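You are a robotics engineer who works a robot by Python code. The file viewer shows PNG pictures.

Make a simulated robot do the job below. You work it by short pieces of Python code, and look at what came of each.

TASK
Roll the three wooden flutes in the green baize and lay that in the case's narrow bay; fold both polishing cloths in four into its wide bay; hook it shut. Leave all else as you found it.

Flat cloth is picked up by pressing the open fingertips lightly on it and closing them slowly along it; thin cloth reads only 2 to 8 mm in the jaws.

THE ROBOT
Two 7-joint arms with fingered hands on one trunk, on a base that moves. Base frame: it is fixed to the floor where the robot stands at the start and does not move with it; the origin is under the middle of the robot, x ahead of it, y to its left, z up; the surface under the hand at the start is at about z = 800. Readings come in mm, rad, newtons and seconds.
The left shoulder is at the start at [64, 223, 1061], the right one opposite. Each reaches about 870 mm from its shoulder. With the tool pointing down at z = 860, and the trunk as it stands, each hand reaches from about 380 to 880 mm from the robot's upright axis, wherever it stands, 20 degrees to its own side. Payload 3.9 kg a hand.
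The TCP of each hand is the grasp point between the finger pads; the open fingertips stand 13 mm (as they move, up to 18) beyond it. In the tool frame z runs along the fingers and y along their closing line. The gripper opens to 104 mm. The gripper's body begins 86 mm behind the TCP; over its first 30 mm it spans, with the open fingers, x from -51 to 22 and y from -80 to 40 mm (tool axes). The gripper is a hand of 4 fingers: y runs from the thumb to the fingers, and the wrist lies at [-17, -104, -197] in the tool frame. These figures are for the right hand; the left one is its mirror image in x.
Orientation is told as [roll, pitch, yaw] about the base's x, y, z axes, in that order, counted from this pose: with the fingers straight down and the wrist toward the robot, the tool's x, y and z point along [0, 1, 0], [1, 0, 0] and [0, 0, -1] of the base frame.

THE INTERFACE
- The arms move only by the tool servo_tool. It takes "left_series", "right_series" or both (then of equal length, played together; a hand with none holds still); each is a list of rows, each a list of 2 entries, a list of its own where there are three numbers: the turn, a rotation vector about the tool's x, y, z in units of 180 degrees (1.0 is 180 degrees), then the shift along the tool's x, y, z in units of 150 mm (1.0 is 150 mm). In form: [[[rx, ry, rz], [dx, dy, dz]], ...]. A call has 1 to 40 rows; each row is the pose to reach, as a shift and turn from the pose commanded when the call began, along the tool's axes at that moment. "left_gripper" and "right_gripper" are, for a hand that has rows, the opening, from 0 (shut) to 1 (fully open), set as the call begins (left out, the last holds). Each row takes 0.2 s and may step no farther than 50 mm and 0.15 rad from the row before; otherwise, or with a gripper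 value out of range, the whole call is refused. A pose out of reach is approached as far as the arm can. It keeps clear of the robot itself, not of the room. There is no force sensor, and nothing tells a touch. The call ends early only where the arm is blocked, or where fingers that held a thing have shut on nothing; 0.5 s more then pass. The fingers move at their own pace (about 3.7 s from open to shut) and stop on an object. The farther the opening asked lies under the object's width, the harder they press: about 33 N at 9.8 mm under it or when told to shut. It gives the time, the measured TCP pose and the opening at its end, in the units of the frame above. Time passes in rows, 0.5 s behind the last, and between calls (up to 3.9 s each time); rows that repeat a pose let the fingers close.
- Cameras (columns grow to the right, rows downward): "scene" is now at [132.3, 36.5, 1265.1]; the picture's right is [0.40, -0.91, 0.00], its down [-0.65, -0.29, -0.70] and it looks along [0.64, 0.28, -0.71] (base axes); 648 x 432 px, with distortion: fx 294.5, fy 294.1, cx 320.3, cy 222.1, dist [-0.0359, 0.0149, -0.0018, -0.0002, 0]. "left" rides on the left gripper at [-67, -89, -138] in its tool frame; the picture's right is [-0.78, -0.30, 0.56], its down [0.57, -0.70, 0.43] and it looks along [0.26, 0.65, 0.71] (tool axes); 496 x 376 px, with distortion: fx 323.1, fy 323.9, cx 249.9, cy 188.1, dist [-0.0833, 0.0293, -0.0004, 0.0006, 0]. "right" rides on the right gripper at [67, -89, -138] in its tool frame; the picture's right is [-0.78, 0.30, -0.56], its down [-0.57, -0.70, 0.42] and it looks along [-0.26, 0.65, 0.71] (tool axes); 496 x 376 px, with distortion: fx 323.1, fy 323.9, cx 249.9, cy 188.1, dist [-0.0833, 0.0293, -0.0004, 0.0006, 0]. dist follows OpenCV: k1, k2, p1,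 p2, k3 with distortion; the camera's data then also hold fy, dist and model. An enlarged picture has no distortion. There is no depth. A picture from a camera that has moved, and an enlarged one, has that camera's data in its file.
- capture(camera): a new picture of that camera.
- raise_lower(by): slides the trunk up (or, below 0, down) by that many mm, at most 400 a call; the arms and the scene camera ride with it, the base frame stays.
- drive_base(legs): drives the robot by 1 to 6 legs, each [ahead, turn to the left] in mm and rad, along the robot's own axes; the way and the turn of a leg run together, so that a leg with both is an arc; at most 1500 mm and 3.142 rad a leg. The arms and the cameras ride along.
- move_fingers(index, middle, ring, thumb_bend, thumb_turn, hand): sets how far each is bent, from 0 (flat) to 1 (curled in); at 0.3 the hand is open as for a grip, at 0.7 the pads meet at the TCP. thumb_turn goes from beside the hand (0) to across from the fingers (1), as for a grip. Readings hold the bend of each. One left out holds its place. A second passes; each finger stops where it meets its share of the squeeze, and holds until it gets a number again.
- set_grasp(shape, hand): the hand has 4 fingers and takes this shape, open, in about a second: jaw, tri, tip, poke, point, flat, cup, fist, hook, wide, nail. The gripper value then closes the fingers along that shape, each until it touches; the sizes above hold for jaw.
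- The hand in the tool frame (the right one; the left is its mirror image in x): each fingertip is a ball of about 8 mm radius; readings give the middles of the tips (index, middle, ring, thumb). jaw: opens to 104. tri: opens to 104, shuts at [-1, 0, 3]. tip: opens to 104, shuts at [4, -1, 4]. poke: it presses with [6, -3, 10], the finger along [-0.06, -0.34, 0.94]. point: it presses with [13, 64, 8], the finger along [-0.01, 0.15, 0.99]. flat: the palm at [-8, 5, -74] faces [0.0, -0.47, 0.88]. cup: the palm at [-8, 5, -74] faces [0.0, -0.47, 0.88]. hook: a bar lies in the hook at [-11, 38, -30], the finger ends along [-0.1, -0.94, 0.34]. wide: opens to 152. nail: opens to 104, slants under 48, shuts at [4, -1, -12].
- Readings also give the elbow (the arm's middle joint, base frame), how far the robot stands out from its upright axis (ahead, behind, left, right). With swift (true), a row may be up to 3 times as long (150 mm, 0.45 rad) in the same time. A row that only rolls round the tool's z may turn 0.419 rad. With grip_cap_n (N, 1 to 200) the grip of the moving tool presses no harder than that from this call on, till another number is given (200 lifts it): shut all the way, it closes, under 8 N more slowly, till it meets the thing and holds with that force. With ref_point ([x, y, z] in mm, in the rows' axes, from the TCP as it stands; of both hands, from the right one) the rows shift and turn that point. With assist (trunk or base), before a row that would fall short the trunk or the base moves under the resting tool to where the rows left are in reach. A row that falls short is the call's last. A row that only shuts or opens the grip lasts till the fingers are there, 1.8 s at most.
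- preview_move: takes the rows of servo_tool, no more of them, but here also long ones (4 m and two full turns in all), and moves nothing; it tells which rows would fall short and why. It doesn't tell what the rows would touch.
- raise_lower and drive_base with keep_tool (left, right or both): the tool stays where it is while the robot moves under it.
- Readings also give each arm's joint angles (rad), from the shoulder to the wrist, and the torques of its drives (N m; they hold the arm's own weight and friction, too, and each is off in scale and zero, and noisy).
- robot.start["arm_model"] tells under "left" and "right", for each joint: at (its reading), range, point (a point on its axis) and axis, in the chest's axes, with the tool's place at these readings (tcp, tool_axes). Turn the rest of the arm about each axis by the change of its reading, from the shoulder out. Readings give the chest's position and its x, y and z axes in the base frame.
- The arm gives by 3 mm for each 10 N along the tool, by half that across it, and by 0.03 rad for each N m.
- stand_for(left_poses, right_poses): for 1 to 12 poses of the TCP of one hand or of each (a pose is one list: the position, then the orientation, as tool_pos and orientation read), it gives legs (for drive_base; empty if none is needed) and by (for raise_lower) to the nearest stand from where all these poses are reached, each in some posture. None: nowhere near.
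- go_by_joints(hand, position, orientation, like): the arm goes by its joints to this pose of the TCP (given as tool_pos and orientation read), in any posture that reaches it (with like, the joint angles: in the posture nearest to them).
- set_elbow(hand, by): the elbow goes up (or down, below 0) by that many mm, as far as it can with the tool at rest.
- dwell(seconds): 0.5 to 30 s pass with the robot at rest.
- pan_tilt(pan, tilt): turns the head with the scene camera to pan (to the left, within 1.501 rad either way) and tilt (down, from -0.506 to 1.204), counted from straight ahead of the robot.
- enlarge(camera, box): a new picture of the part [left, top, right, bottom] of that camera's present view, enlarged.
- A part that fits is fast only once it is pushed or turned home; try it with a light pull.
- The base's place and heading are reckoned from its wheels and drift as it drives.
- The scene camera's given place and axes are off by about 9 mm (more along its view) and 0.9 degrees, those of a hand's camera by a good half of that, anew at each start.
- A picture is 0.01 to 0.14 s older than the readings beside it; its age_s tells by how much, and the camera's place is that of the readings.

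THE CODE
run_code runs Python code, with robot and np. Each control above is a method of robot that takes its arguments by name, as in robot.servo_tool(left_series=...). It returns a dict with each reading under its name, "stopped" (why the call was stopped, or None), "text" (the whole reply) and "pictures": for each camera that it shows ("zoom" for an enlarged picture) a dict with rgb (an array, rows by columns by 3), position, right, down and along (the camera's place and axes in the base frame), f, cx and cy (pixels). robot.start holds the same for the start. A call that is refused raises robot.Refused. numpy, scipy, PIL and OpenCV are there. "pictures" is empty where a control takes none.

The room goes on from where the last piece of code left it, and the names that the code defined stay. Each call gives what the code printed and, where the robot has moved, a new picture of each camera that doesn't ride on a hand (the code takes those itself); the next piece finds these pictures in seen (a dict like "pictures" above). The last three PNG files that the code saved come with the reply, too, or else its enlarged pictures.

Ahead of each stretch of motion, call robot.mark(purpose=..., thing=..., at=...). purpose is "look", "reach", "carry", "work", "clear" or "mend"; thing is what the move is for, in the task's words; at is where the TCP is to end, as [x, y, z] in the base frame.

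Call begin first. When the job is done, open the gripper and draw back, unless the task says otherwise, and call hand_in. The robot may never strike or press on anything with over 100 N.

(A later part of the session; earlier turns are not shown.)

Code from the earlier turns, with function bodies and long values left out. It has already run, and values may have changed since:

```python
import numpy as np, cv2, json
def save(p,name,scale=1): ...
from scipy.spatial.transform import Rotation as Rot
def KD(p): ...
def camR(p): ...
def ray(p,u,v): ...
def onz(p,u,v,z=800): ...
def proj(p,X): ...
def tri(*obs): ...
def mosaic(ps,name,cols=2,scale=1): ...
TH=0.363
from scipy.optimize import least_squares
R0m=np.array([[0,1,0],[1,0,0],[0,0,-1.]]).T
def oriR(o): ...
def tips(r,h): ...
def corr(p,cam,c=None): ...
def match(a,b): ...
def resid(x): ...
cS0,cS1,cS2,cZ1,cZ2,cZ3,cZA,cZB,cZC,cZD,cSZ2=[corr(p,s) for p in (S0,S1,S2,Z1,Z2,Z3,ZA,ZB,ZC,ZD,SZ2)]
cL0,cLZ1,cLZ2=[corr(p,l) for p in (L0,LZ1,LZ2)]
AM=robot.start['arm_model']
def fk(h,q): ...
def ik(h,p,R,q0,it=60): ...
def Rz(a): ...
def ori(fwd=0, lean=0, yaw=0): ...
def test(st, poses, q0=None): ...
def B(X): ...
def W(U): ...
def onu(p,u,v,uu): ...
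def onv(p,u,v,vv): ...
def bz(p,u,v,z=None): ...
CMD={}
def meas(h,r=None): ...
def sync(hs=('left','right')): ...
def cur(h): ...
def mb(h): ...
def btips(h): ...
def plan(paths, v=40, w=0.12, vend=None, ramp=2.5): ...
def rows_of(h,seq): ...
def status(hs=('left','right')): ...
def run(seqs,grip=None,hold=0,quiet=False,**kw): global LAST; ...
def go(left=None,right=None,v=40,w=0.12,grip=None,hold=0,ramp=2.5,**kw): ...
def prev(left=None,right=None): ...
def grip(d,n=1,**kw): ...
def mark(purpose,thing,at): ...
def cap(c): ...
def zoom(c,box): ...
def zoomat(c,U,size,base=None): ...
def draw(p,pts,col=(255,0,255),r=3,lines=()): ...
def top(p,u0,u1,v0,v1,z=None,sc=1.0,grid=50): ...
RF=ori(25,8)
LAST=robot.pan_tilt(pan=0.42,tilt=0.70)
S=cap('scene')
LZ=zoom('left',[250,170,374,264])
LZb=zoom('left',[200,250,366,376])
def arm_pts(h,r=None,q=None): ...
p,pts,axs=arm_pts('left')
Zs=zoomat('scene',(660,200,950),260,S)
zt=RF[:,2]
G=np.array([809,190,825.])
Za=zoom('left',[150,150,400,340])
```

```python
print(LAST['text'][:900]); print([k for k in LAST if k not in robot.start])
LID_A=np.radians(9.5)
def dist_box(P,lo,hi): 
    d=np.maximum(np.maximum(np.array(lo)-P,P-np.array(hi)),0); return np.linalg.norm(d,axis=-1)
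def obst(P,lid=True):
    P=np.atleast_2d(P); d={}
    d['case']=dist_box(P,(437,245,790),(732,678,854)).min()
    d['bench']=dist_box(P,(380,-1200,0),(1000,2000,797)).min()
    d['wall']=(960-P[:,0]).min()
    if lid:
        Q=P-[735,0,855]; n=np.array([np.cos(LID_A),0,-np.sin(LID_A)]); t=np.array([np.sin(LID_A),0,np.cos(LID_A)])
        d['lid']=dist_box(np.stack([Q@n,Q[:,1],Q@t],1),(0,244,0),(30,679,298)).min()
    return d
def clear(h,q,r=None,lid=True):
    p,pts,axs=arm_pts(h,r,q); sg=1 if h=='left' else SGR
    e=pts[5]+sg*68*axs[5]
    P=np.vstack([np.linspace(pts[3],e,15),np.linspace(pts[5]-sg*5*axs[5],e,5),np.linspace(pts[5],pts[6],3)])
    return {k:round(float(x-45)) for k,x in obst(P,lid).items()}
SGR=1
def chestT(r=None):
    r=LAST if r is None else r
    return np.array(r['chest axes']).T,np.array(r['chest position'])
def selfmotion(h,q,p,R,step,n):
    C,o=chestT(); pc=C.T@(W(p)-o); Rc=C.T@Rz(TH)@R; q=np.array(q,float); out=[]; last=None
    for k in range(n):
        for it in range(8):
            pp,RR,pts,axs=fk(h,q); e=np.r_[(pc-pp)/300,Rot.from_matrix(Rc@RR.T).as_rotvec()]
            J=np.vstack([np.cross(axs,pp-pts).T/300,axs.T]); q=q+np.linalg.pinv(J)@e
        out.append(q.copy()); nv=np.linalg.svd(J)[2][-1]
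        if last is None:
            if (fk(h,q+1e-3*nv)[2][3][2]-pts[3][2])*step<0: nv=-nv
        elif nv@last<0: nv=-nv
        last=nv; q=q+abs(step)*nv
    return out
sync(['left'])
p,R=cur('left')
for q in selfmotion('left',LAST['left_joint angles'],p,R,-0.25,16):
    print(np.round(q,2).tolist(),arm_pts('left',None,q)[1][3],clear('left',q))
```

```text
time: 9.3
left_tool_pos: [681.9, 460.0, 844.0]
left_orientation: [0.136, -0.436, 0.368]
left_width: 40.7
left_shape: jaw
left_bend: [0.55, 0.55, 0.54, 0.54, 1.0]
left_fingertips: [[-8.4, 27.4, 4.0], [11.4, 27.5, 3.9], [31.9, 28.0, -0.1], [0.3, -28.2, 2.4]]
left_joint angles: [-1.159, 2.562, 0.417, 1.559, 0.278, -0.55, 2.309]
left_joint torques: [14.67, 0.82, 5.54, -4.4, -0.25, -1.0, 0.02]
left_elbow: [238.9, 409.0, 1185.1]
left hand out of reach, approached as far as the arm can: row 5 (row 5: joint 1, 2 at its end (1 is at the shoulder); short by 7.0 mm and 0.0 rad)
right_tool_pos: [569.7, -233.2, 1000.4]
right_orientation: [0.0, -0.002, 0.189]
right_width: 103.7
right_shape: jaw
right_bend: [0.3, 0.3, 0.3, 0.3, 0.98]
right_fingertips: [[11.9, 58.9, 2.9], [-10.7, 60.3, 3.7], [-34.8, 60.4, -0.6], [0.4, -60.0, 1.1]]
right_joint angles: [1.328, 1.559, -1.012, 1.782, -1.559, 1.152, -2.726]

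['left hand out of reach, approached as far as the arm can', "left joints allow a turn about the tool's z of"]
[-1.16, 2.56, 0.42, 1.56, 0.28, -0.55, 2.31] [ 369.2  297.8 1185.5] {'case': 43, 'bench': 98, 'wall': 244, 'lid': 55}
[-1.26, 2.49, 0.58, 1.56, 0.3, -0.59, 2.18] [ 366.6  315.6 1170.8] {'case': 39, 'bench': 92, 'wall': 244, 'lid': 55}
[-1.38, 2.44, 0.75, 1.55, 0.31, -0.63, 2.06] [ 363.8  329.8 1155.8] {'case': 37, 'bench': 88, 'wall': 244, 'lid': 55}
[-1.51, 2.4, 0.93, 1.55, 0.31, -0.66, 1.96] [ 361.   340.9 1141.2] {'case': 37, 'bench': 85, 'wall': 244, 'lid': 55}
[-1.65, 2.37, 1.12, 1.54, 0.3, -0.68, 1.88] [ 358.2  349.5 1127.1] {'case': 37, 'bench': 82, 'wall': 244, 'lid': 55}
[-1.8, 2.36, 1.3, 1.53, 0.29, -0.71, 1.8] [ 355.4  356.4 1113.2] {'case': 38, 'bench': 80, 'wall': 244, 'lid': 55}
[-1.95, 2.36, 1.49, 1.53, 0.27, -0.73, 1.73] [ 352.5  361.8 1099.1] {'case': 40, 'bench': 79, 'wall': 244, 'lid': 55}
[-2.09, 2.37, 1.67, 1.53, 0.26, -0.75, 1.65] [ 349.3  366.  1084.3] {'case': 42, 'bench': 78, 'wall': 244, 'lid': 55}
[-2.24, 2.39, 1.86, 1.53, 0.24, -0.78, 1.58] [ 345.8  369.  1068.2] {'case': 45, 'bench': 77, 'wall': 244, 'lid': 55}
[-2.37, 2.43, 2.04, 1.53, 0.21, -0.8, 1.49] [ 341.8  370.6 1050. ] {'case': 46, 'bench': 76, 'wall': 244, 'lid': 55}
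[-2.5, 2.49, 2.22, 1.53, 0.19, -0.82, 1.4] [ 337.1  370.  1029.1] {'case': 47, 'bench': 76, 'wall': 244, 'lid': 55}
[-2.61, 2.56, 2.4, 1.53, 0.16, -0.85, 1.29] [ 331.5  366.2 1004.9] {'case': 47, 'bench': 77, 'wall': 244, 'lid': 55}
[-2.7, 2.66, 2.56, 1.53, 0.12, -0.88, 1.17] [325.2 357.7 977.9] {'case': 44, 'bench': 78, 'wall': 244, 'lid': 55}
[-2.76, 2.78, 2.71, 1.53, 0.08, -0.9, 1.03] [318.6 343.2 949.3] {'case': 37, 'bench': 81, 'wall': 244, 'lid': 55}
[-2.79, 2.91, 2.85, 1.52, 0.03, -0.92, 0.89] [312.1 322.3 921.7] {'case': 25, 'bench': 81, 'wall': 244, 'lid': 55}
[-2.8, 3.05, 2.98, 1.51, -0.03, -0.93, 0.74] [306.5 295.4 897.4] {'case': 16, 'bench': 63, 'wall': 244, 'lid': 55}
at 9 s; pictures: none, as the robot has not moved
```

```python
def ikb(h,p,R,q0,r=None,it=80):
    C,o=chestT(r); return ik(h,C.T@(W(p)-o),C.T@Rz(TH)@R,q0,it)
def track(h,q,seq,r=None):
    C,o=chestT(r); q=np.array(q,float); out=[]
    for p,R in seq:
        pc=C.T@(W(p)-o); Rc=C.T@Rz(TH)@R
        for it in range(6):
            pp,RR,pts,axs=fk(h,q); e=np.r_[(pc-pp)/300,Rot.from_matrix(Rc@RR.T).as_rotvec()]
            J=np.vstack([np.cross(axs,pp-pts).T/300,axs.T]); dq=J.T@np.linalg.solve(J@J.T+1e-4*np.eye(6),e); q=q+dq*min(1,0.3/np.abs(dq).max())
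        out.append(q.copy())
    return out
q0=LAST['left_joint angles']
for P in [(762,166,905),(720,130,930),(680,100,940)]:
    qa=track('left',q0,plan({'left':[(P,RF)]})['left'])[-1]
    print(P,np.round(qa,2).tolist())
    for q in selfmotion('left',qa,P,RF,-0.4,5)[1:]+selfmotion('left',qa,P,RF,0.4,8)[1:]:
        print('   ',np.round(q,2).tolist(),arm_pts('left',None,q)[1][3])
qg=ikb('left',(762,166,905),RF,[0.47,1.18,-0.65,1.63,0.16,-0.91,1.24])[0]
print('good')
for q in selfmotion('left',qg,(762,166,905),RF,0.3,8): print('   ',np.round(q,2).tolist(),arm_pts('left',None,q)[1][3])
```

```text
(762, 166, 905) [-0.84, 2.47, 0.31, 1.83, 0.45, -0.66, 2.1]
    [-1.02, 2.35, 0.56, 1.82, 0.46, -0.74, 1.93] [ 335.5  345.3 1196.2]
    [-1.25, 2.28, 0.84, 1.81, 0.45, -0.8, 1.81] [ 334.8  361.9 1172.1]
    [-1.5, 2.24, 1.13, 1.8, 0.43, -0.84, 1.72] [ 333.8  372.3 1151.8]
    [-1.76, 2.23, 1.42, 1.79, 0.4, -0.87, 1.64] [ 332.6  379.5 1133.1]
    [-0.73, 2.63, 0.1, 1.83, 0.39, -0.56, 2.34] [ 334.8  279.9 1250.6]
    [-0.69, 2.8, -0.05, 1.81, 0.28, -0.47, 2.62] [ 333.3  237.2 1268. ]
    [-0.68, 2.95, -0.16, 1.78, 0.13, -0.39, 2.92] [ 331.5  197.6 1275.5]
    [-0.69, 3.08, -0.24, 1.75, -0.05, -0.33, 3.23] [ 329.9  163.4 1276. ]
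    [-0.71, 3.19, -0.31, 1.7, -0.25, -0.29, 3.54] [ 328.3  133.5 1271.9]
    [-0.74, 3.3, -0.37, 1.66, -0.46, -0.27, 3.86] [ 326.7  105.9 1264.2]
    [-0.77, 3.4, -0.42, 1.63, -0.66, -0.26, 4.18] [ 324.7   77.9 1252.3]
(720, 130, 930) [-0.68, 2.45, 0.29, 2.03, 0.55, -0.8, 2.03]
    [-0.87, 2.32, 0.54, 2.01, 0.54, -0.89, 1.88] [ 322.8  351.1 1209. ]
    [-1.11, 2.25, 0.82, 1.99, 0.51, -0.95, 1.79] [ 324.9  366.7 1183.9]
    [-1.38, 2.21, 1.1, 1.98, 0.48, -1.0, 1.71] [ 325.9  376.1 1163.8]
    [-1.64, 2.2, 1.39, 1.97, 0.45, -1.03, 1.65] [ 326.3  382.5 1145.8]
    [-0.56, 2.63, 0.1, 2.03, 0.52, -0.68, 2.24] [ 311.8  281.7 1272.5]
    [-0.51, 2.83, -0.05, 2.02, 0.45, -0.56, 2.49] [ 303.8  231.7 1294.7]
    [-0.5, 3.01, -0.16, 2.0, 0.31, -0.45, 2.78] [ 296.6  185.  1304.1]
    [-0.51, 3.16, -0.24, 1.96, 0.13, -0.37, 3.08] [ 291.   146.1 1304.4]
    [-0.53, 3.27, -0.3, 1.92, -0.07, -0.31, 3.38] [ 286.7  114.6 1299.7]
    [-0.55, 3.37, -0.34, 1.88, -0.29, -0.26, 3.69] [ 283.3   88.1 1292.1]
    [-0.58, 3.46, -0.38, 1.84, -0.51, -0.24, 4.01] [ 280.2   63.9 1282.2]
(680, 100, 940) [-0.6, 2.44, 0.32, 2.17, 0.6, -0.93, 2.02]
    [-0.81, 2.31, 0.56, 2.16, 0.58, -1.03, 1.89] [ 317.5  352.1 1214.9]
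    [-1.06, 2.24, 0.84, 2.14, 0.54, -1.09, 1.8] [ 321.7  366.9 1189.1]
    [-1.33, 2.2, 1.11, 2.12, 0.51, -1.13, 1.74] [ 324.   375.8 1168.6]
    [-1.6, 2.19, 1.39, 2.11, 0.47, -1.17, 1.68] [ 325.5  381.8 1150.2]
    [-0.46, 2.63, 0.13, 2.18, 0.61, -0.8, 2.2] [ 297.6  282.6 1283.5]
    [-0.4, 2.86, -0.02, 2.18, 0.56, -0.65, 2.43] [ 282.5  228.1 1309.6]
    [-0.38, 3.06, -0.12, 2.16, 0.45, -0.52, 2.7] [ 268.5  174.8 1320.5]
    [-0.38, 3.23, -0.2, 2.14, 0.29, -0.41, 2.98] [ 257.6  130.6 1320.2]
    [-0.4, 3.35, -0.26, 2.1, 0.09, -0.33, 3.28] [ 249.6   96.3 1314. ]
    [-0.41, 3.46, -0.3, 2.05, -0.13, -0.27, 3.59] [ 243.9   69.4 1305.3]
    [-0.43, 3.55, -0.33, 2.01, -0.36, -0.24, 3.89] [ 239.4   46.9 1295.2]
good
    [0.47, 1.36, -0.58, 1.91, 0.32, -1.11, 1.24] [ 336.2  399.8 1011.8]
    [0.6, 1.47, -0.77, 1.93, 0.35, -1.06, 1.36] [ 338.4  403.7 1047.8]
    [0.76, 1.55, -0.98, 1.94, 0.37, -1.01, 1.45] [ 340.1  402.9 1075.8]
    [0.94, 1.6, -1.2, 1.95, 0.37, -0.98, 1.53] [ 341.4  400.1 1097.4]
    [1.12, 1.63, -1.42, 1.96, 0.37, -0.95, 1.59] [ 342.5  396.4 1115. ]
    [1.32, 1.64, -1.64, 1.96, 0.37, -0.92, 1.64] [ 343.6  392.  1130.6]
    [1.51, 1.64, -1.87, 1.96, 0.36, -0.9, 1.7] [ 344.7  386.8 1145.4]
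    [1.7, 1.62, -2.09, 1.95, 0.35, -0.87, 1.76] [ 345.8  380.4 1160.6]
at 9 s; pictures: none, as the robot has not moved
```

```python
def jpath(h,qa,qb,n=11,lid=True):
    C,o=chestT()
    for t in np.linspace(0,1,n):
        q=np.array(qa)+t*(np.array(qb)-np.array(qa)); p,R,_,_=fk(h,q); p=B(C@p+o); R=Rz(-TH)@C@R
        hp=np.array([[x,y,z] for x in (-25,51) for y,z in ((-40,10),(40,10),(-69,-86),(50,-60))]+[[-85,-100,-150]])*([1,1,1] if h=='left' else [-1,1,1])
        print(round(t,1),p,'hand',{k:round(float(x)) for k,x in obst(p+hp@R.T,lid).items()},'arm',clear(h,q,None,lid))
for Pa,Pb in [((740,140,930),(740,140,930)),((762,166,905),(762,166,905))]:
    qa=track('left',q0,plan({'left':[(Pa,RF)]})['left'])[-1]
    qb=ikb('left',Pb,RF,[0.47,1.18,-0.65,1.63,0.16,-0.91,1.24])[0]
    print(np.round(qa,2).tolist(),np.round(qb,2).tolist()); jpath('left',qa,qb)
```

```text
[-0.72, 2.47, 0.29, 1.94, 0.55, -0.74, 2.03] [0.55, 1.39, -0.62, 2.01, 0.36, -1.21, 1.28]
0.0 [740. 140. 930.] hand {'case': 78, 'bench': 104, 'wall': 178, 'lid': 52} arm {'case': 135, 'bench': 173, 'wall': 304, 'lid': 143}
0.1 [749.7 190.4 965. ] hand {'case': 90, 'bench': 137, 'wall': 167, 'lid': 0} arm {'case': 142, 'bench': 191, 'wall': 301, 'lid': 124}
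0.2 [752.  234.1 987.4] hand {'case': 107, 'bench': 158, 'wall': 164, 'lid': 0} arm {'case': 147, 'bench': 202, 'wall': 302, 'lid': 116}
0.3 [750.3 268.4 997.4] hand {'case': 110, 'bench': 167, 'wall': 165, 'lid': 0} arm {'case': 148, 'bench': 205, 'wall': 304, 'lid': 116}
0.4 [747.2 291.1 996.5] hand {'case': 109, 'bench': 166, 'wall': 168, 'lid': 0} arm {'case': 145, 'bench': 202, 'wall': 306, 'lid': 118}
0.5 [744.7 300.1 987.2] hand {'case': 101, 'bench': 158, 'wall': 170, 'lid': 0} arm {'case': 138, 'bench': 195, 'wall': 307, 'lid': 117}
0.6 [743.6 294.7 973. ] hand {'case': 88, 'bench': 145, 'wall': 171, 'lid': 0} arm {'case': 128, 'bench': 185, 'wall': 306, 'lid': 115}
0.7 [743.9 274.8 957.2] hand {'case': 73, 'bench': 130, 'wall': 171, 'lid': 0} arm {'case': 120, 'bench': 175, 'wall': 304, 'lid': 111}
0.8 [744.5 241.1 943.2] hand {'case': 67, 'bench': 117, 'wall': 171, 'lid': 0} arm {'case': 118, 'bench': 167, 'wall': 302, 'lid': 109}
0.9 [743.9 195.4 933.5] hand {'case': 59, 'bench': 107, 'wall': 172, 'lid': 0} arm {'case': 118, 'bench': 163, 'wall': 302, 'lid': 118}
1.0 [740. 140. 930.] hand {'case': 78, 'bench': 104, 'wall': 178, 'lid': 52} arm {'case': 116, 'bench': 163, 'wall': 304, 'lid': 143}
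[-0.84, 2.47, 0.31, 1.83, 0.45, -0.66, 2.1] [0.47, 1.36, -0.58, 1.91, 0.32, -1.11, 1.24]
0.0 [762. 166. 905.] hand {'case': 42, 'bench': 79, 'wall': 156, 'lid': 29} arm {'case': 102, 'bench': 150, 'wall': 282, 'lid': 107}
0.1 [771.5 220.1 944.9] hand {'case': 70, 'bench': 116, 'wall': 146, 'lid': 0} arm {'case': 116, 'bench': 172, 'wall': 280, 'lid': 91}
0.2 [772.5 267.6 971.1] hand {'case': 86, 'bench': 141, 'wall': 144, 'lid': 0} arm {'case': 128, 'bench': 185, 'wall': 282, 'lid': 90}
0.3 [768.9 305.4 983.3] hand {'case': 97, 'bench': 152, 'wall': 147, 'lid': 0} arm {'case': 132, 'bench': 189, 'wall': 286, 'lid': 95}
0.4 [763.9 330.9 982.8] hand {'case': 96, 'bench': 152, 'wall': 151, 'lid': 0} arm {'case': 128, 'bench': 185, 'wall': 290, 'lid': 99}
0.5 [760.  341.8 972.5] hand {'case': 86, 'bench': 142, 'wall': 154, 'lid': 0} arm {'case': 119, 'bench': 176, 'wall': 292, 'lid': 100}
0.6 [758.5 336.8 956.1] hand {'case': 70, 'bench': 127, 'wall': 156, 'lid': 0} arm {'case': 108, 'bench': 165, 'wall': 292, 'lid': 97}
0.7 [759.4 315.5 937.6] hand {'case': 53, 'bench': 109, 'wall': 155, 'lid': 0} arm {'case': 96, 'bench': 153, 'wall': 289, 'lid': 92}
0.8 [761.7 278.7 920.9] hand {'case': 37, 'bench': 94, 'wall': 153, 'lid': 0} arm {'case': 88, 'bench': 143, 'wall': 285, 'lid': 87}
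0.9 [763.3 228.  909.3] hand {'case': 35, 'bench': 83, 'wall': 153, 'lid': 0} arm {'case': 91, 'bench': 138, 'wall': 282, 'lid': 86}
1.0 [762. 166. 905.] hand {'case': 42, 'bench': 79, 'wall': 156, 'lid': 29} arm {'case': 93, 'bench': 138, 'wall': 282, 'lid': 107}
at 9 s; pictures: none, as the robot has not moved
```

```python
for Pa,Pb in [((650,70,940),(660,70,930))]:
    qa=track('left',q0,plan({'left':[((762,160,905),RF),(Pa,RF)]})['left'])[-1]
    qb=ikb('left',Pb,RF,[0.47,1.18,-0.65,1.63,0.16,-0.91,1.24])[0]
    print(np.round(qa,2).tolist(),np.round(qb,2).tolist()); jpath('left',qa,qb)
    for q in selfmotion('left',qb,Pb,RF,0.3,5): print('   ',np.round(q,2).tolist(),arm_pts('left',None,q)[1][3])
prev(left=[((762,160,905),RF),(Pa,RF)])
```

```text
[-0.57, 2.51, 0.35, 2.26, 0.66, -1.0, 2.09] [0.63, 1.32, -0.73, 2.25, 0.28, -1.5, 1.4]
0.0 [650.  70. 940.] hand {'case': 140, 'bench': 114, 'wall': 268, 'lid': 138} arm {'case': 182, 'bench': 185, 'wall': 394, 'lid': 257}
0.1 [668.  118.1 972.4] hand {'case': 124, 'bench': 144, 'wall': 249, 'lid': 91} arm {'case': 178, 'bench': 200, 'wall': 383, 'lid': 230}
0.2 [677.3 160.4 992.6] hand {'case': 121, 'bench': 163, 'wall': 239, 'lid': 62} arm {'case': 174, 'bench': 208, 'wall': 377, 'lid': 211}
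0.3 [ 681.1  193.8 1000.7] hand {'case': 122, 'bench': 171, 'wall': 234, 'lid': 57} arm {'case': 168, 'bench': 210, 'wall': 373, 'lid': 199}
0.4 [682.  215.5 998.4] hand {'case': 119, 'bench': 169, 'wall': 233, 'lid': 53} arm {'case': 161, 'bench': 206, 'wall': 371, 'lid': 191}
0.5 [681.8 223.8 988.2] hand {'case': 108, 'bench': 160, 'wall': 233, 'lid': 44} arm {'case': 153, 'bench': 198, 'wall': 370, 'lid': 186}
0.6 [681.1 217.8 973.5] hand {'case': 94, 'bench': 146, 'wall': 233, 'lid': 48} arm {'case': 147, 'bench': 188, 'wall': 368, 'lid': 184}
0.7 [679.8 197.8 957.7] hand {'case': 80, 'bench': 131, 'wall': 235, 'lid': 50} arm {'case': 139, 'bench': 178, 'wall': 368, 'lid': 187}
0.8 [676.9 164.9 943.8] hand {'case': 76, 'bench': 118, 'wall': 238, 'lid': 52} arm {'case': 131, 'bench': 170, 'wall': 369, 'lid': 196}
0.9 [670.8 121.4 934.2] hand {'case': 96, 'bench': 108, 'wall': 245, 'lid': 82} arm {'case': 124, 'bench': 164, 'wall': 374, 'lid': 216}
1.0 [660.  70. 930.] hand {'case': 135, 'bench': 104, 'wall': 258, 'lid': 133} arm {'case': 117, 'bench': 162, 'wall': 384, 'lid': 248}
    [0.63, 1.32, -0.73, 2.25, 0.28, -1.5, 1.4] [ 357.5  381.9 1016.4]
    [0.78, 1.43, -0.91, 2.27, 0.34, -1.45, 1.5] [ 359.   386.2 1054.8]
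    [0.96, 1.51, -1.11, 2.29, 0.38, -1.41, 1.59] [ 359.1  385.9 1085.3]
    [1.15, 1.55, -1.33, 2.3, 0.4, -1.37, 1.65] [ 358.6  383.3 1109.8]
    [1.34, 1.58, -1.54, 2.3, 0.42, -1.34, 1.71] [ 357.8  379.5 1130.5]
every row is in reach
left fingertips at the last pose, as now bent (base frame): [[611.0, 298.0, 947.0], [603.0, 317.0, 949.0], [593.0, 334.0, 956.0], [559.0, 288.0, 925.0]]
at 9 s; pictures: scene
```

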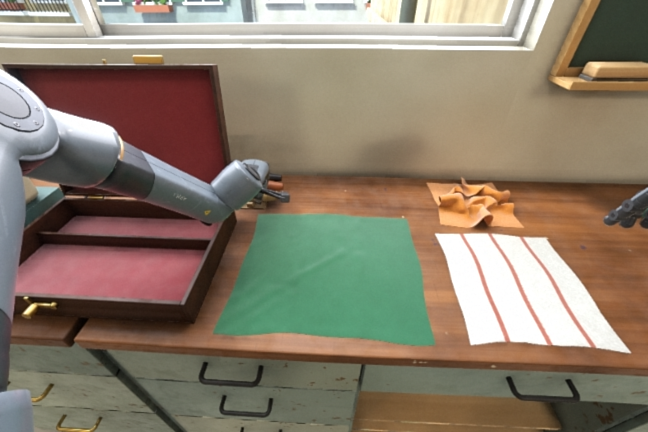

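```python
def run(seqs,grip=None,hold=0,quiet=False,**kw):
    global LAST
    seqs={h:list(sq)+[sq[-1]]*hold for h,sq in seqs.items()}
    N=len(next(iter(seqs.values()))); i=0
    while i<N:
        a=dict(kw)
        for h,sq in seqs.items():
            a[h+'_series']=rows_of(h,sq[i:i+40])
            if grip and h in grip and i==0: a[h+'_gripper']=float(np.clip(grip[h]/104,0,1))
        r=robot.servo_tool(**a); LAST=r
        for h,sq in seqs.items():
            p,R=sq[min(i+40,N)-1]; CMD[h]=(W(p),Rz(TH)@R)
        extra={k:r[k] for k in r if k not in robot.start and 'allow a turn' not in k}
        short=any('reach' in k for k in extra)
        if r['stopped'] or extra or not quiet: print('stopped:',r['stopped'],extra,'t',r['time'],'chest',r['chest position'][2])
        if r['stopped'] or short:
            status(list(seqs)); sync(list(seqs)); return False
        i+=40
    if not quiet: status(list(seqs))
    return True
def to_ori(R): return Rot.from_matrix(Rz(TH)@R@R0m.T).as_euler('xyz').tolist()
def byjoints(h,p,R,like):
    global LAST
    LAST=robot.go_by_joints(hand=h,position=W(p).tolist(),orientation=to_ori(R),like=[float(a) for a in like])
    print(LAST['stopped'],LAST['time']); CMD[h]=(W(p),Rz(TH)@R); status([h])
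mark('mend','yellow flute',(665,50,935))
ok=go(left=[((770,168,895),RF),((650,50,940),RF)])
if ok:
    qb=ikb('left',(665,50,935),RF,[0.78,1.43,-0.91,2.27,0.34,-1.45,1.5],it=10)[0]; print(qb*100)
    byjoints('left',(665,50,935),RF,qb)
    prev(left=[((762,166,905),RF),(G,RF)])
```

```text
stopped: None {} t 11.5 chest 1059.8
l tcp [649.   50.8 939.3] dev [-1.   0.8 -0.7] rot dev 0.005 w 40.7 elbow [ 328.   317.2 1234.9] q [-0.78, 2.45, 0.6, 2.22, 0.66, -1.12, 2.0]
[  83.4  135.   -93.   222.9   34.1 -150.5  147.7]
None 14.9
l tcp [664.6  50.  935.3] dev [-0.4 -0.   0.3] rot dev 0.003 w 40.7 elbow [ 374.1  368.1 1034. ] q [0.79, 1.33, -0.88, 2.23, 0.32, -1.52, 1.45]
every row is in reach
left fingertips at the last pose, as now bent (base frame): [[718.0, 467.0, 832.0], [709.0, 485.0, 835.0], [700.0, 503.0, 841.0], [666.0, 457.0, 810.0]]
at 15 s; pictures: scene
```

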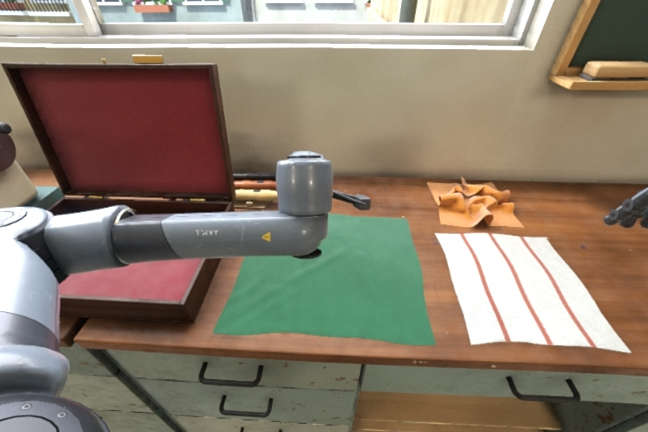

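```python
q0=LAST['left_joint angles']
def chk(h,wps,q=None,lid=True,every=3,**kw):
    seq=plan({h:wps},**kw)[h]; qs=track(h,LAST[h+'_joint angles'] if q is None else q,seq); rg=np.array(AM[h]['range'])
    for i,(qq,(p,R)) in enumerate(zip(qs,seq)):
        if i%every==0 or i==len(seq)-1: print(i,p,np.round(qq,2).tolist(),'mg %.2f'%np.min(np.minimum(qq-rg[:,0],rg[:,1]-qq)),'el',arm_pts(h,None,qq)[1][3],clear(h,qq,None,lid))
    return qs[-1]
for Rr in (RF,ori(20,8)):
  for Gx in [(809,190,825),(897,195,825)]:
    qa=track('left',q0,plan({'left':[((762,166,905),Rr),(Gx,Rr)]})['left'])[-1]; print(Gx)
    for q in selfmotion('left',qa,Gx,Rr,0.35,8): print('   ',np.round(q,2).tolist(),arm_pts('left',None,q)[1][3],clear('left',q))
S=cap('scene'); p,pts,axs=arm_pts('left')
save(draw(zoomat('scene',(480,150,1020),300,S),list(pts[3:])+[pts[5]+axs[5]*k for k in (-40,68,100)],lines=[(pts[3],pts[5]+68*axs[5]),(pts[3]+45*axs[5],pts[5]+113*axs[5])]),'z.png',1.5)
```

```text
(809, 190, 825)
    [0.61, 1.33, -0.9, 1.64, 0.2, -0.86, 1.42] [ 353.7  384.4 1010.3] {'case': 28, 'bench': 57, 'wall': 235, 'lid': 45}
    [0.78, 1.41, -1.15, 1.65, 0.22, -0.82, 1.55] [ 360.9  383.6 1042.5] {'case': 28, 'bench': 58, 'wall': 235, 'lid': 45}
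    [0.98, 1.46, -1.41, 1.66, 0.22, -0.79, 1.67] [ 367.1  378.9 1069.4] {'case': 26, 'bench': 59, 'wall': 235, 'lid': 45}
    [1.18, 1.47, -1.67, 1.66, 0.21, -0.76, 1.79] [ 372.7  371.6 1093. ] {'case': 22, 'bench': 61, 'wall': 235, 'lid': 45}
    [1.38, 1.47, -1.93, 1.66, 0.2, -0.73, 1.9] [ 378.1  362.  1115.1] {'case': 20, 'bench': 64, 'wall': 235, 'lid': 45}
    [1.57, 1.43, -2.19, 1.65, 0.18, -0.69, 2.02] [ 383.8  349.  1137.1] {'case': 19, 'bench': 67, 'wall': 235, 'lid': 45}
    [1.75, 1.37, -2.44, 1.64, 0.16, -0.66, 2.17] [ 389.9  331.4 1159.8] {'case': 20, 'bench': 73, 'wall': 235, 'lid': 45}
    [1.9, 1.28, -2.67, 1.62, 0.13, -0.61, 2.35] [ 396.5  307.3 1182.8] {'case': 25, 'bench': 81, 'wall': 235, 'lid': 45}
(897, 195, 825)
    [0.83, 1.09, -0.96, 1.17, 0.3, -0.69, 1.21] [399.1 320.7 990.1] {'case': 35, 'bench': 59, 'wall': 147, 'lid': 9}
    [0.96, 1.17, -1.23, 1.19, 0.34, -0.65, 1.37] [ 404.7  324.2 1020.1] {'case': 34, 'bench': 57, 'wall': 147, 'lid': 9}
    [1.1, 1.21, -1.49, 1.2, 0.36, -0.6, 1.52] [ 410.1  321.8 1047.7] {'case': 29, 'bench': 57, 'wall': 147, 'lid': 9}
    [1.26, 1.22, -1.76, 1.2, 0.37, -0.55, 1.68] [ 415.3  314.7 1072.8] {'case': 22, 'bench': 59, 'wall': 147, 'lid': 9}
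    [1.41, 1.21, -2.02, 1.2, 0.36, -0.5, 1.85] [ 420.2  303.5 1095.9] {'case': 17, 'bench': 62, 'wall': 147, 'lid': 9}
    [1.55, 1.17, -2.26, 1.19, 0.34, -0.44, 2.04] [ 424.9  288.4 1116.6] {'case': 16, 'bench': 68, 'wall': 147, 'lid': 9}
    [1.66, 1.1, -2.5, 1.17, 0.29, -0.39, 2.25] [ 429.3  269.9 1134.3] {'case': 21, 'bench': 76, 'wall': 147, 'lid': 9}
    [1.74, 1.03, -2.7, 1.15, 0.21, -0.33, 2.48] [ 432.9  249.3 1147.9] {'case': 31, 'bench': 88, 'wall': 147, 'lid': 4}
(809, 190, 825)
    [0.66, 1.32, -0.9, 1.63, 0.36, -0.89, 1.28] [ 359.7  379.5 1013.8] {'case': 46, 'bench': 76, 'wall': 226, 'lid': 39}
    [0.83, 1.4, -1.15, 1.64, 0.39, -0.84, 1.41] [ 365.7  379.1 1046.3] {'case': 46, 'bench': 75, 'wall': 226, 'lid': 39}
    [1.02, 1.45, -1.41, 1.65, 0.39, -0.79, 1.53] [ 371.   374.7 1073.6] {'case': 44, 'bench': 75, 'wall': 226, 'lid': 39}
    [1.22, 1.47, -1.67, 1.65, 0.39, -0.75, 1.63] [ 375.8  367.7 1097.4] {'case': 40, 'bench': 76, 'wall': 226, 'lid': 39}
    [1.42, 1.46, -1.93, 1.65, 0.38, -0.7, 1.74] [ 380.6  358.  1119.8] {'case': 37, 'bench': 78, 'wall': 226, 'lid': 39}
    [1.61, 1.42, -2.19, 1.64, 0.36, -0.65, 1.87] [ 385.5  345.1 1142. ] {'case': 35, 'bench': 81, 'wall': 226, 'lid': 39}
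    [1.78, 1.36, -2.44, 1.63, 0.34, -0.6, 2.01] [ 390.8  327.6 1164.7] {'case': 35, 'bench': 85, 'wall': 226, 'lid': 39}
    [1.92, 1.27, -2.66, 1.61, 0.3, -0.54, 2.2] [ 396.3  304.5 1186.9] {'case': 38, 'bench': 92, 'wall': 226, 'lid': 39}
(897, 195, 825)
    [0.88, 1.07, -0.96, 1.14, 0.47, -0.74, 1.05] [406.2 311.6 996. ] {'case': 54, 'bench': 79, 'wall': 138, 'lid': 9}
    [1.0, 1.15, -1.23, 1.16, 0.53, -0.68, 1.19] [ 410.8  315.6 1025.7] {'case': 54, 'bench': 77, 'wall': 138, 'lid': 9}
    [1.15, 1.19, -1.5, 1.17, 0.58, -0.62, 1.33] [ 415.3  313.4 1053.3] {'case': 50, 'bench': 75, 'wall': 138, 'lid': 9}
    [1.3, 1.2, -1.77, 1.18, 0.6, -0.55, 1.47] [ 419.7  306.3 1078.6] {'case': 43, 'bench': 75, 'wall': 138, 'lid': 9}
    [1.45, 1.18, -2.03, 1.18, 0.62, -0.48, 1.62] [ 423.9  294.7 1101.7] {'case': 37, 'bench': 76, 'wall': 138, 'lid': 9}
    [1.58, 1.14, -2.28, 1.17, 0.61, -0.41, 1.8] [ 428.   279.2 1122.1] {'case': 33, 'bench': 79, 'wall': 138, 'lid': 9}
    [1.69, 1.07, -2.52, 1.16, 0.56, -0.33, 2.01] [ 431.5  260.8 1138.7] {'case': 33, 'bench': 85, 'wall': 138, 'lid': 9}
    [1.76, 1.0, -2.71, 1.14, 0.47, -0.26, 2.24] [ 434.3  242.1 1150.1] {'case': 38, 'bench': 94, 'wall': 138, 'lid': 3}
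at 15 s; pictures: z.png
```

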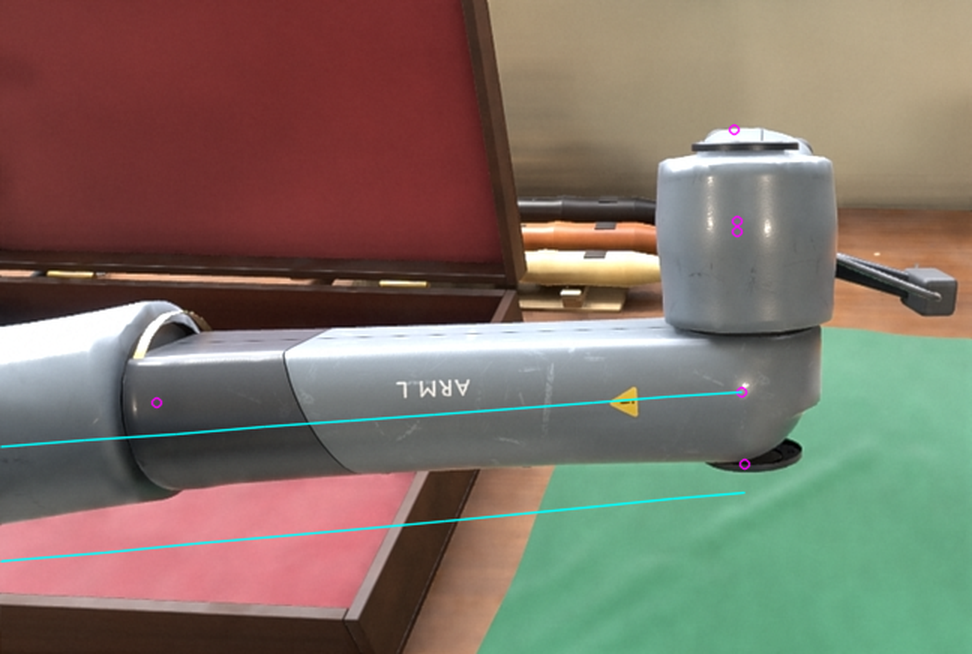

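```python
mark('reach','yellow flute',G)
ok=go(left=[((752,150,912),RF),(G-40*zt,RF),(G,RF)],v=[40,30,16])
print(btips('left'))
Za=zoom('left',[150,150,400,340])
save(draw(Za,btips('left'),lines=[((809,139,825),(809,260,825)),((853,139,825),(853,260,825))]),'l.png',2)
```

```text
stopped: None {} t 17.4 chest 1058.9
l tcp [806.4 188.5 834.7] dev [-2.6 -1.5  9.7] rot dev 0.003 w 39.8 elbow [ 353.1  385.8 1011.9] q [0.61, 1.34, -0.88, 1.66, 0.22, -0.87, 1.4]
[[832.3 179.7 841.3]
 [832.3 200.2 844.3]
 [829.9 220.  850.6]
 [784.6 189.6 821.8]]
at 17 s; pictures: scene, l.png
```

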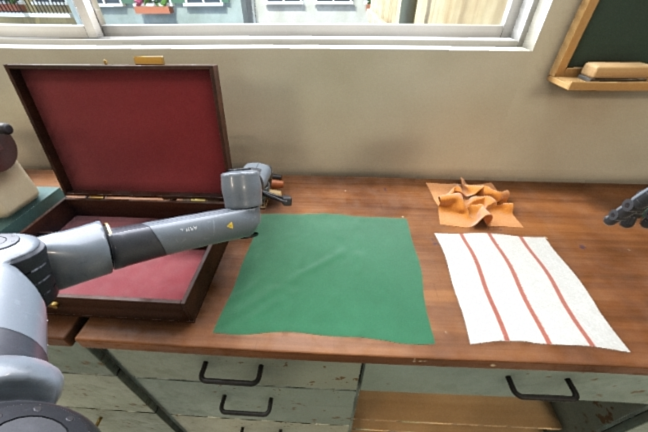

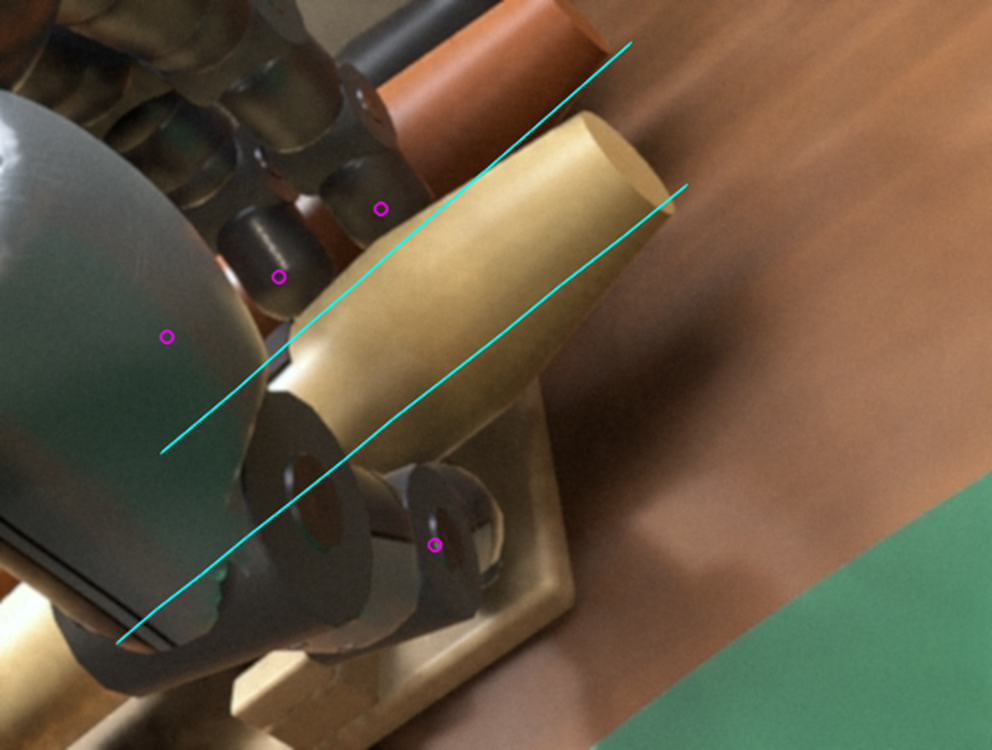

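```python
print(LAST['left_fingertips'],LAST['left_bend'],LAST['left_joint torques'])
L=cap('left'); Zb=zoom('left',[200,220,400,372])
mosaic([draw(L,[(786.1,180.7,797.9),(763.5,195,796),(788.5,221.1,812.3),(808,139.3,825.5),(852.5,139.6,826),(897,150,826.3)]),Zb],'l.png',scale=1.4)
Zs=zoomat('scene',(790,200,825),108); save(draw(Zs,btips('left')),'z.png',1.5)
```

```text
[[-9.3, 26.3, 3.8], [11.4, 27.5, 3.9], [31.9, 28.0, -0.1], [0.7, -25.2, 2.6]] [0.55, 0.55, 0.54, 0.55, 1.0] [8.14, 8.85, 4.17, 0.36, 0.52, -0.1, -0.12]
at 17 s; pictures: l.png, z.png
```

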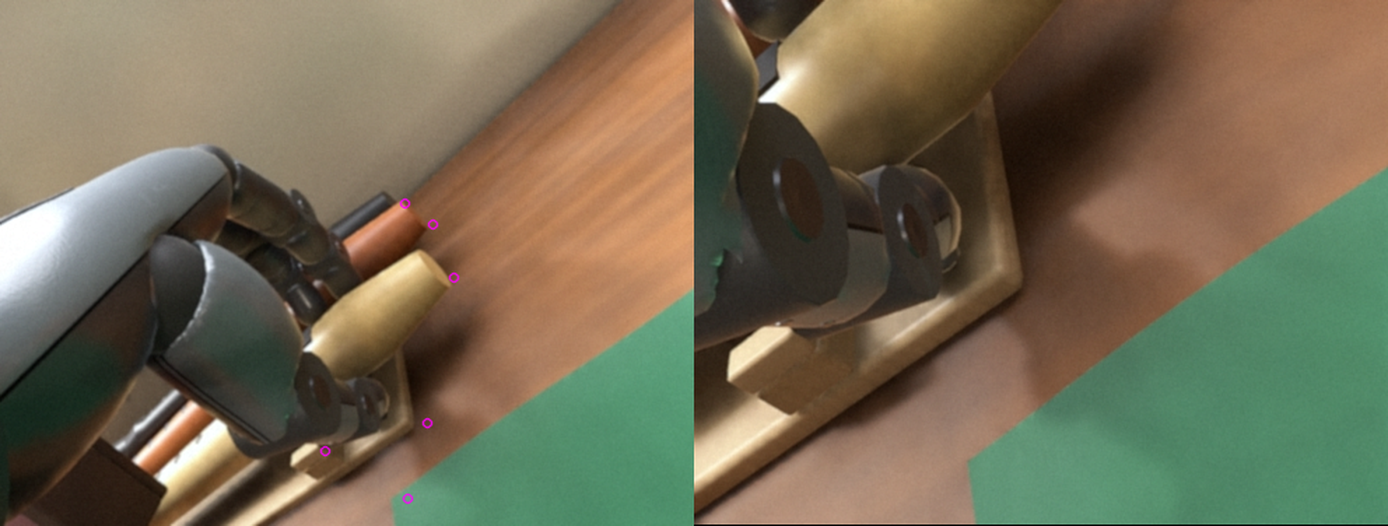

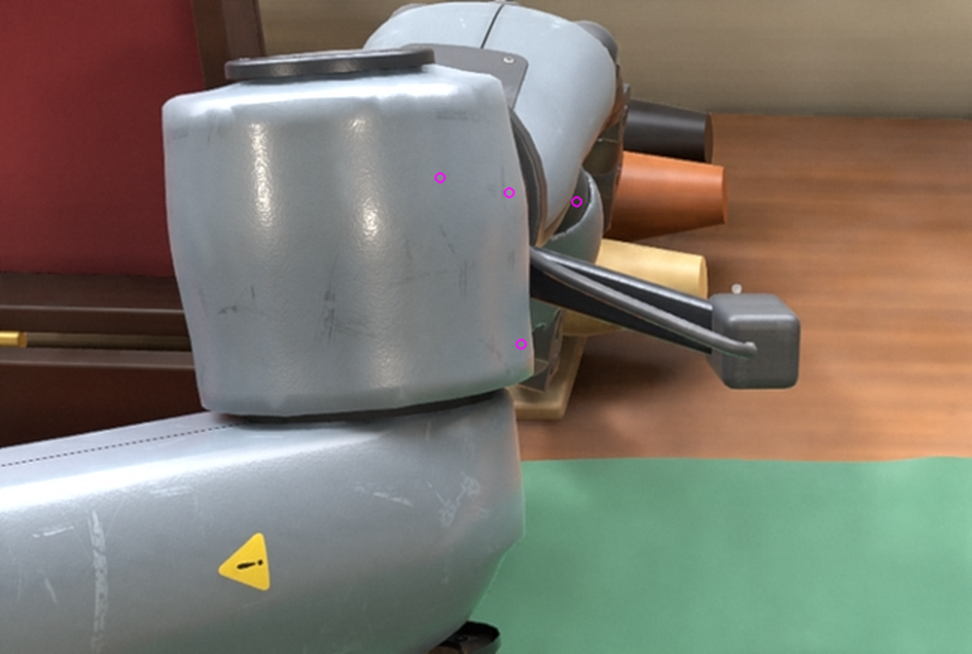

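```python
def camoff(obs,rot=False):
    def f(x):
        o=[]
        for p,U,u,v in obs:
            q=dict(p); q['position']=p['position']+Rz(TH)@x[:3]
            o+=list((proj(q,W(U))[0]-[u,v])/p['f']*np.linalg.norm(W(U)-p['position']))
        return np.r_[o,x[:3]/15]
    s_=least_squares(f,np.zeros(3)); return s_.x,s_.fun[:-3]
print(camoff([(Zb,(786.1,180.7,797.9),(1017-694)/1.4,277/1.4),(Zb,(763.5,195,796),(968-694)/1.4,461/1.4),(L,(897,150,826.3),394/1.4,199/1.4),(L,(852.5,139.6,826),415/1.4,216/1.4),(L,(808,139.3,825.5),433/1.4,268/1.4)]))
print('ends now (scene)',bz(Zs,704/1.5,281/1.5,825.5),bz(Zs,725/1.5,196/1.5,826),bz(Zs,709/1.5,140/1.5,826))
print('ends before',bz(cZ1,413,257,825.5),bz(cZ1,427,202,826),bz(cZ1,417,149,826))
print('cam',B(L['position']),proj(Zs,L['position'])*1.5)
```

```text
(array([ 3.2, -1.6, -8.1]), array([-1.1, -1.1, -1.2,  0.2, -0.7, -1.2,  1.7,  1. ,  1.5,  1.1]))
ends now (scene) [814.4 139.1 825.5] [861.4 139.7 826. ] [894.9 149.9 826. ]
ends before [806.2 139.1 825.5] [849.9 139.  826. ] [895.7 150.3 826. ]
cam [671.2 104.6 908.3] [[724.5 334.2]]
at 17 s; pictures: none, as the robot has not moved
```

```python
G=np.array([807.5,189,836.])
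mark('reach','yellow flute',G)
run({'left':[(G,RF)]*6},{'left':15})
print(LAST['left_fingertips'],LAST['left_bend'],LAST['left_joint torques'])
Za=zoom('left',[150,150,400,340]); save(Za,'l.png',1.5)
```

```text
stopped: None {} t 18.7 chest 1058.6
l tcp [807.4 189.4 835.5] dev [-0.1  0.4 -0.5] rot dev 0.002 w 24.5 elbow [ 352.   386.4 1013. ] q [0.61, 1.34, -0.88, 1.66, 0.23, -0.88, 1.39]
[[-9.5, 19.1, 2.9], [10.9, 21.2, 3.8], [31.1, 18.2, 1.2], [0.3, -19.8, 1.2]] [0.61, 0.6, 0.61, 0.6, 1.0] [14.49, 12.08, 10.21, 1.72, -1.22, -0.05, 0.07]
at 19 s; pictures: scene, l.png
```

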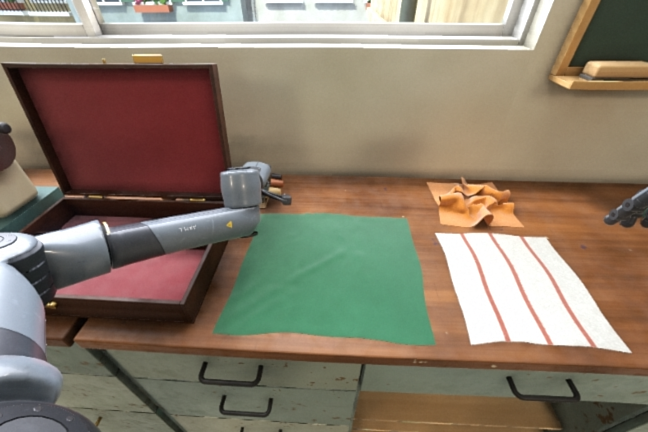

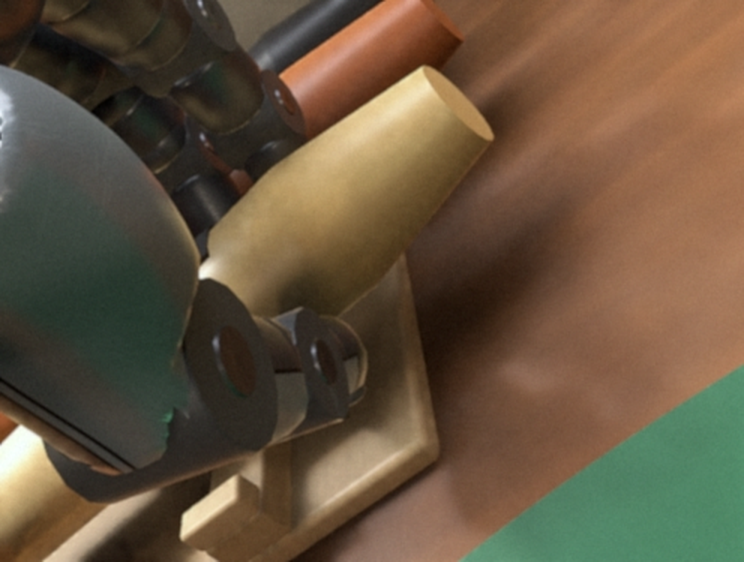

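```python
mark('carry','yellow flute',(809,130,860))
R2=ori(25,9.5)
ok=go(left=[((808.5,186,854),R2),((809,130,860),R2)],v=[12,25])
print(LAST['left_fingertips'])
L=cap('left'); save(L,'l.png',2)
S=cap('scene'); Zs=zoomat('scene',(790,230,850),200,S); save(Zs,'z.png',1.5)
```

```text
stopped: None {} t 20.3 chest 1059.3
l tcp [808.7 129.4 859.3] dev [-0.3 -0.6 -0.7] rot dev 0.004 w 24.2 elbow [ 379.1  355.4 1005. ] q [0.75, 1.23, -0.92, 1.67, 0.25, -1.05, 1.33]
[[-9.5, 19.1, 2.9], [10.9, 21.2, 3.8], [31.1, 18.2, 1.2], [-0.1, -17.5, 2.0]]
at 20 s; pictures: scene, l.png, z.png
```

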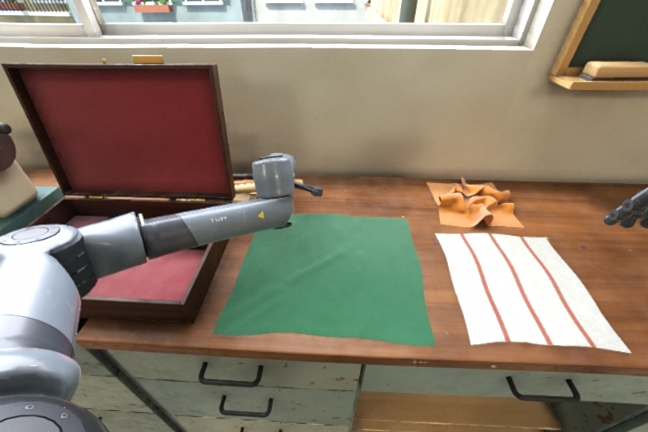

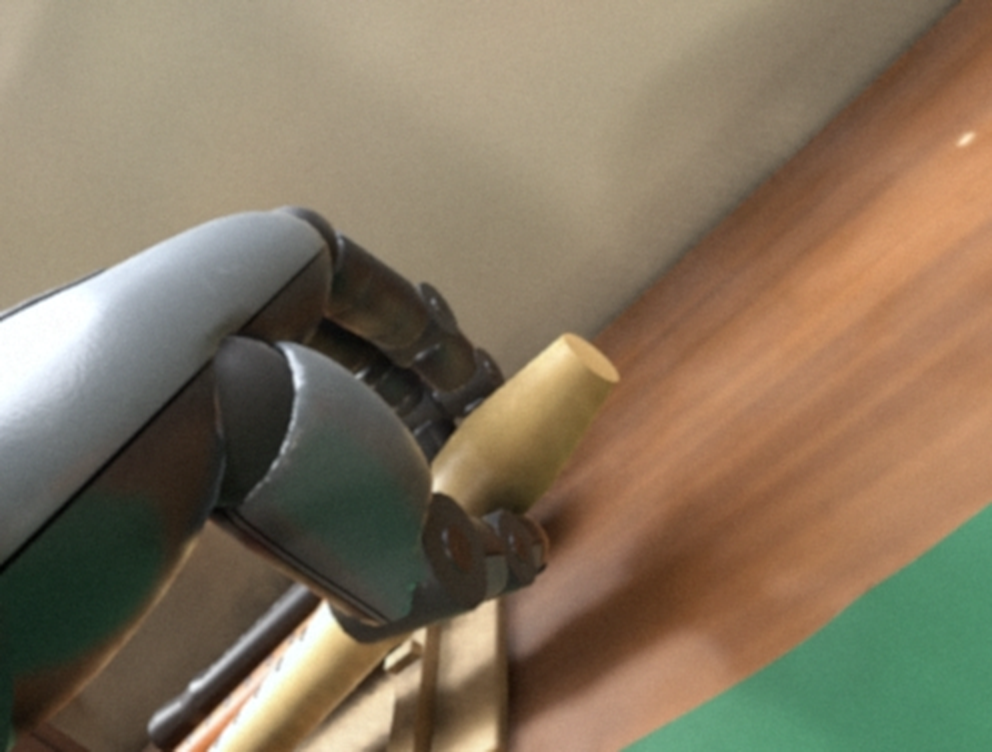

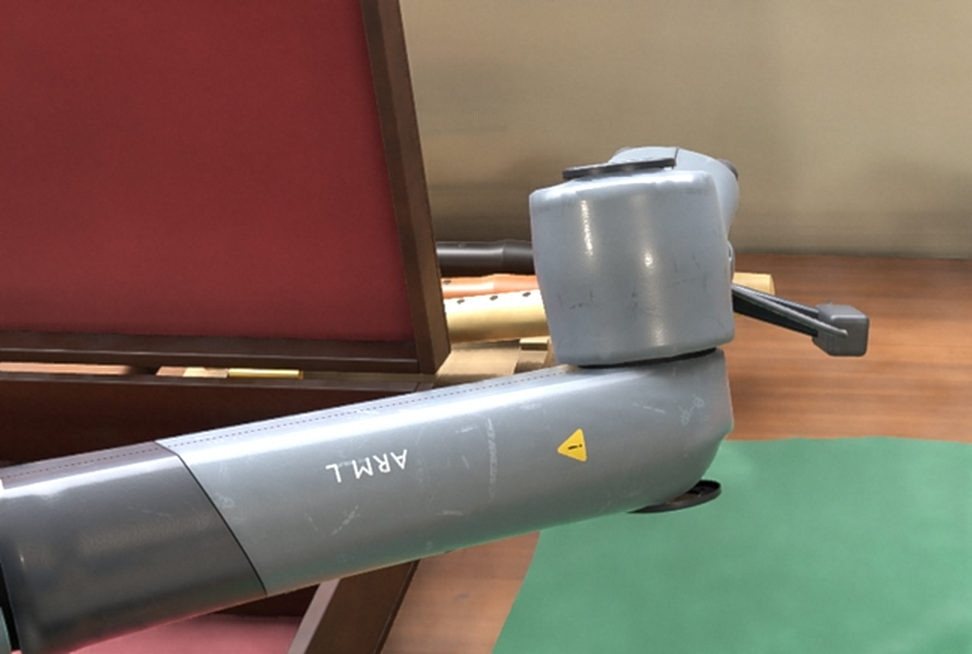

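```python
X,e=tri((L,592/2,358/2),(Zs,772/1.5,288/1.5)); print(B(X),e)
def plane_of(p,a,b):
    o,d1=ray(p,*a); _,d2=ray(p,*b); n=np.cross(d1,d2); return o,n/np.linalg.norm(n)
def line2(p1,a1,b1,p2,a2,b2):
    o1,n1=plane_of(p1,a1,b1); o2,n2=plane_of(p2,a2,b2); d=Rz(-TH)@np.cross(n1,n2); d/=np.linalg.norm(d); d*=np.sign(d[1])
    def at(v):
        A=np.array([Rz(-TH)@n1,Rz(-TH)@n2,[0,1,0]]); b=np.array([(Rz(-TH)@n1)@B(o1),(Rz(-TH)@n2)@B(o2),v]); return np.linalg.solve(A,b)
    return d,at
d,at=line2(L,(592/2,358/2),(265/2,750/2),Zs,(772/1.5,288/1.5),(450/1.5,321/1.5)); print(d*100,at(80),at(130),at(250),at(400))
Zl=zoom('left',[60,270,200,376]); save(Zl,'l.png',1.5)
```

```text
[793.4  77.  876. ] [0.6, 0.6]
[  4.6  98.4 -17.3] [799.1  80.  872.6] [801.4 130.  863.8] [807.  250.  842.8] [813.9 400.  816.5]
at 20 s; pictures: l.png
```

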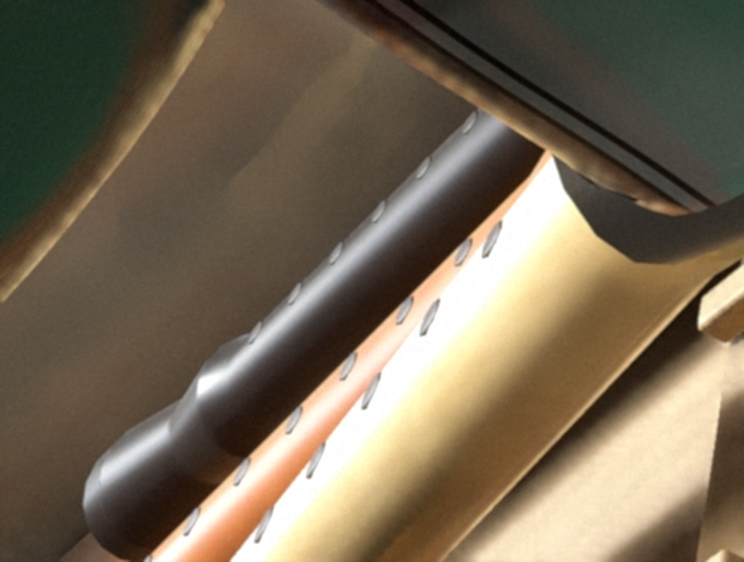

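```python
R3=ori(25,21)
mark('carry','yellow flute',(809,118,862))
ok=go(left=[((809,118,862),R3)],v=20,w=0.05,grip={'left':0})
print(LAST['left_fingertips'])
L2=cap('left'); mosaic([L,L2],'l.png',scale=1.4)
S=cap('scene'); Zs=zoomat('scene',(790,230,850),200,S); save(Zs,'z.png',1.5)
```

```text
stopped: None {} t 22.0 chest 1059.3
l tcp [809.6 118.  861.4] dev [ 0.6  0.  -0.6] rot dev 0.002 w 23.7 elbow [400.9 320.5 995.9] q [0.85, 1.1, -1.0, 1.59, 0.18, -1.27, 1.24]
[[-8.2, 17.8, 3.2], [11.1, 20.3, 3.3], [30.6, 16.8, 0.4], [0.5, -17.4, 2.7]]
at 22 s; pictures: scene, l.png, z.png
```

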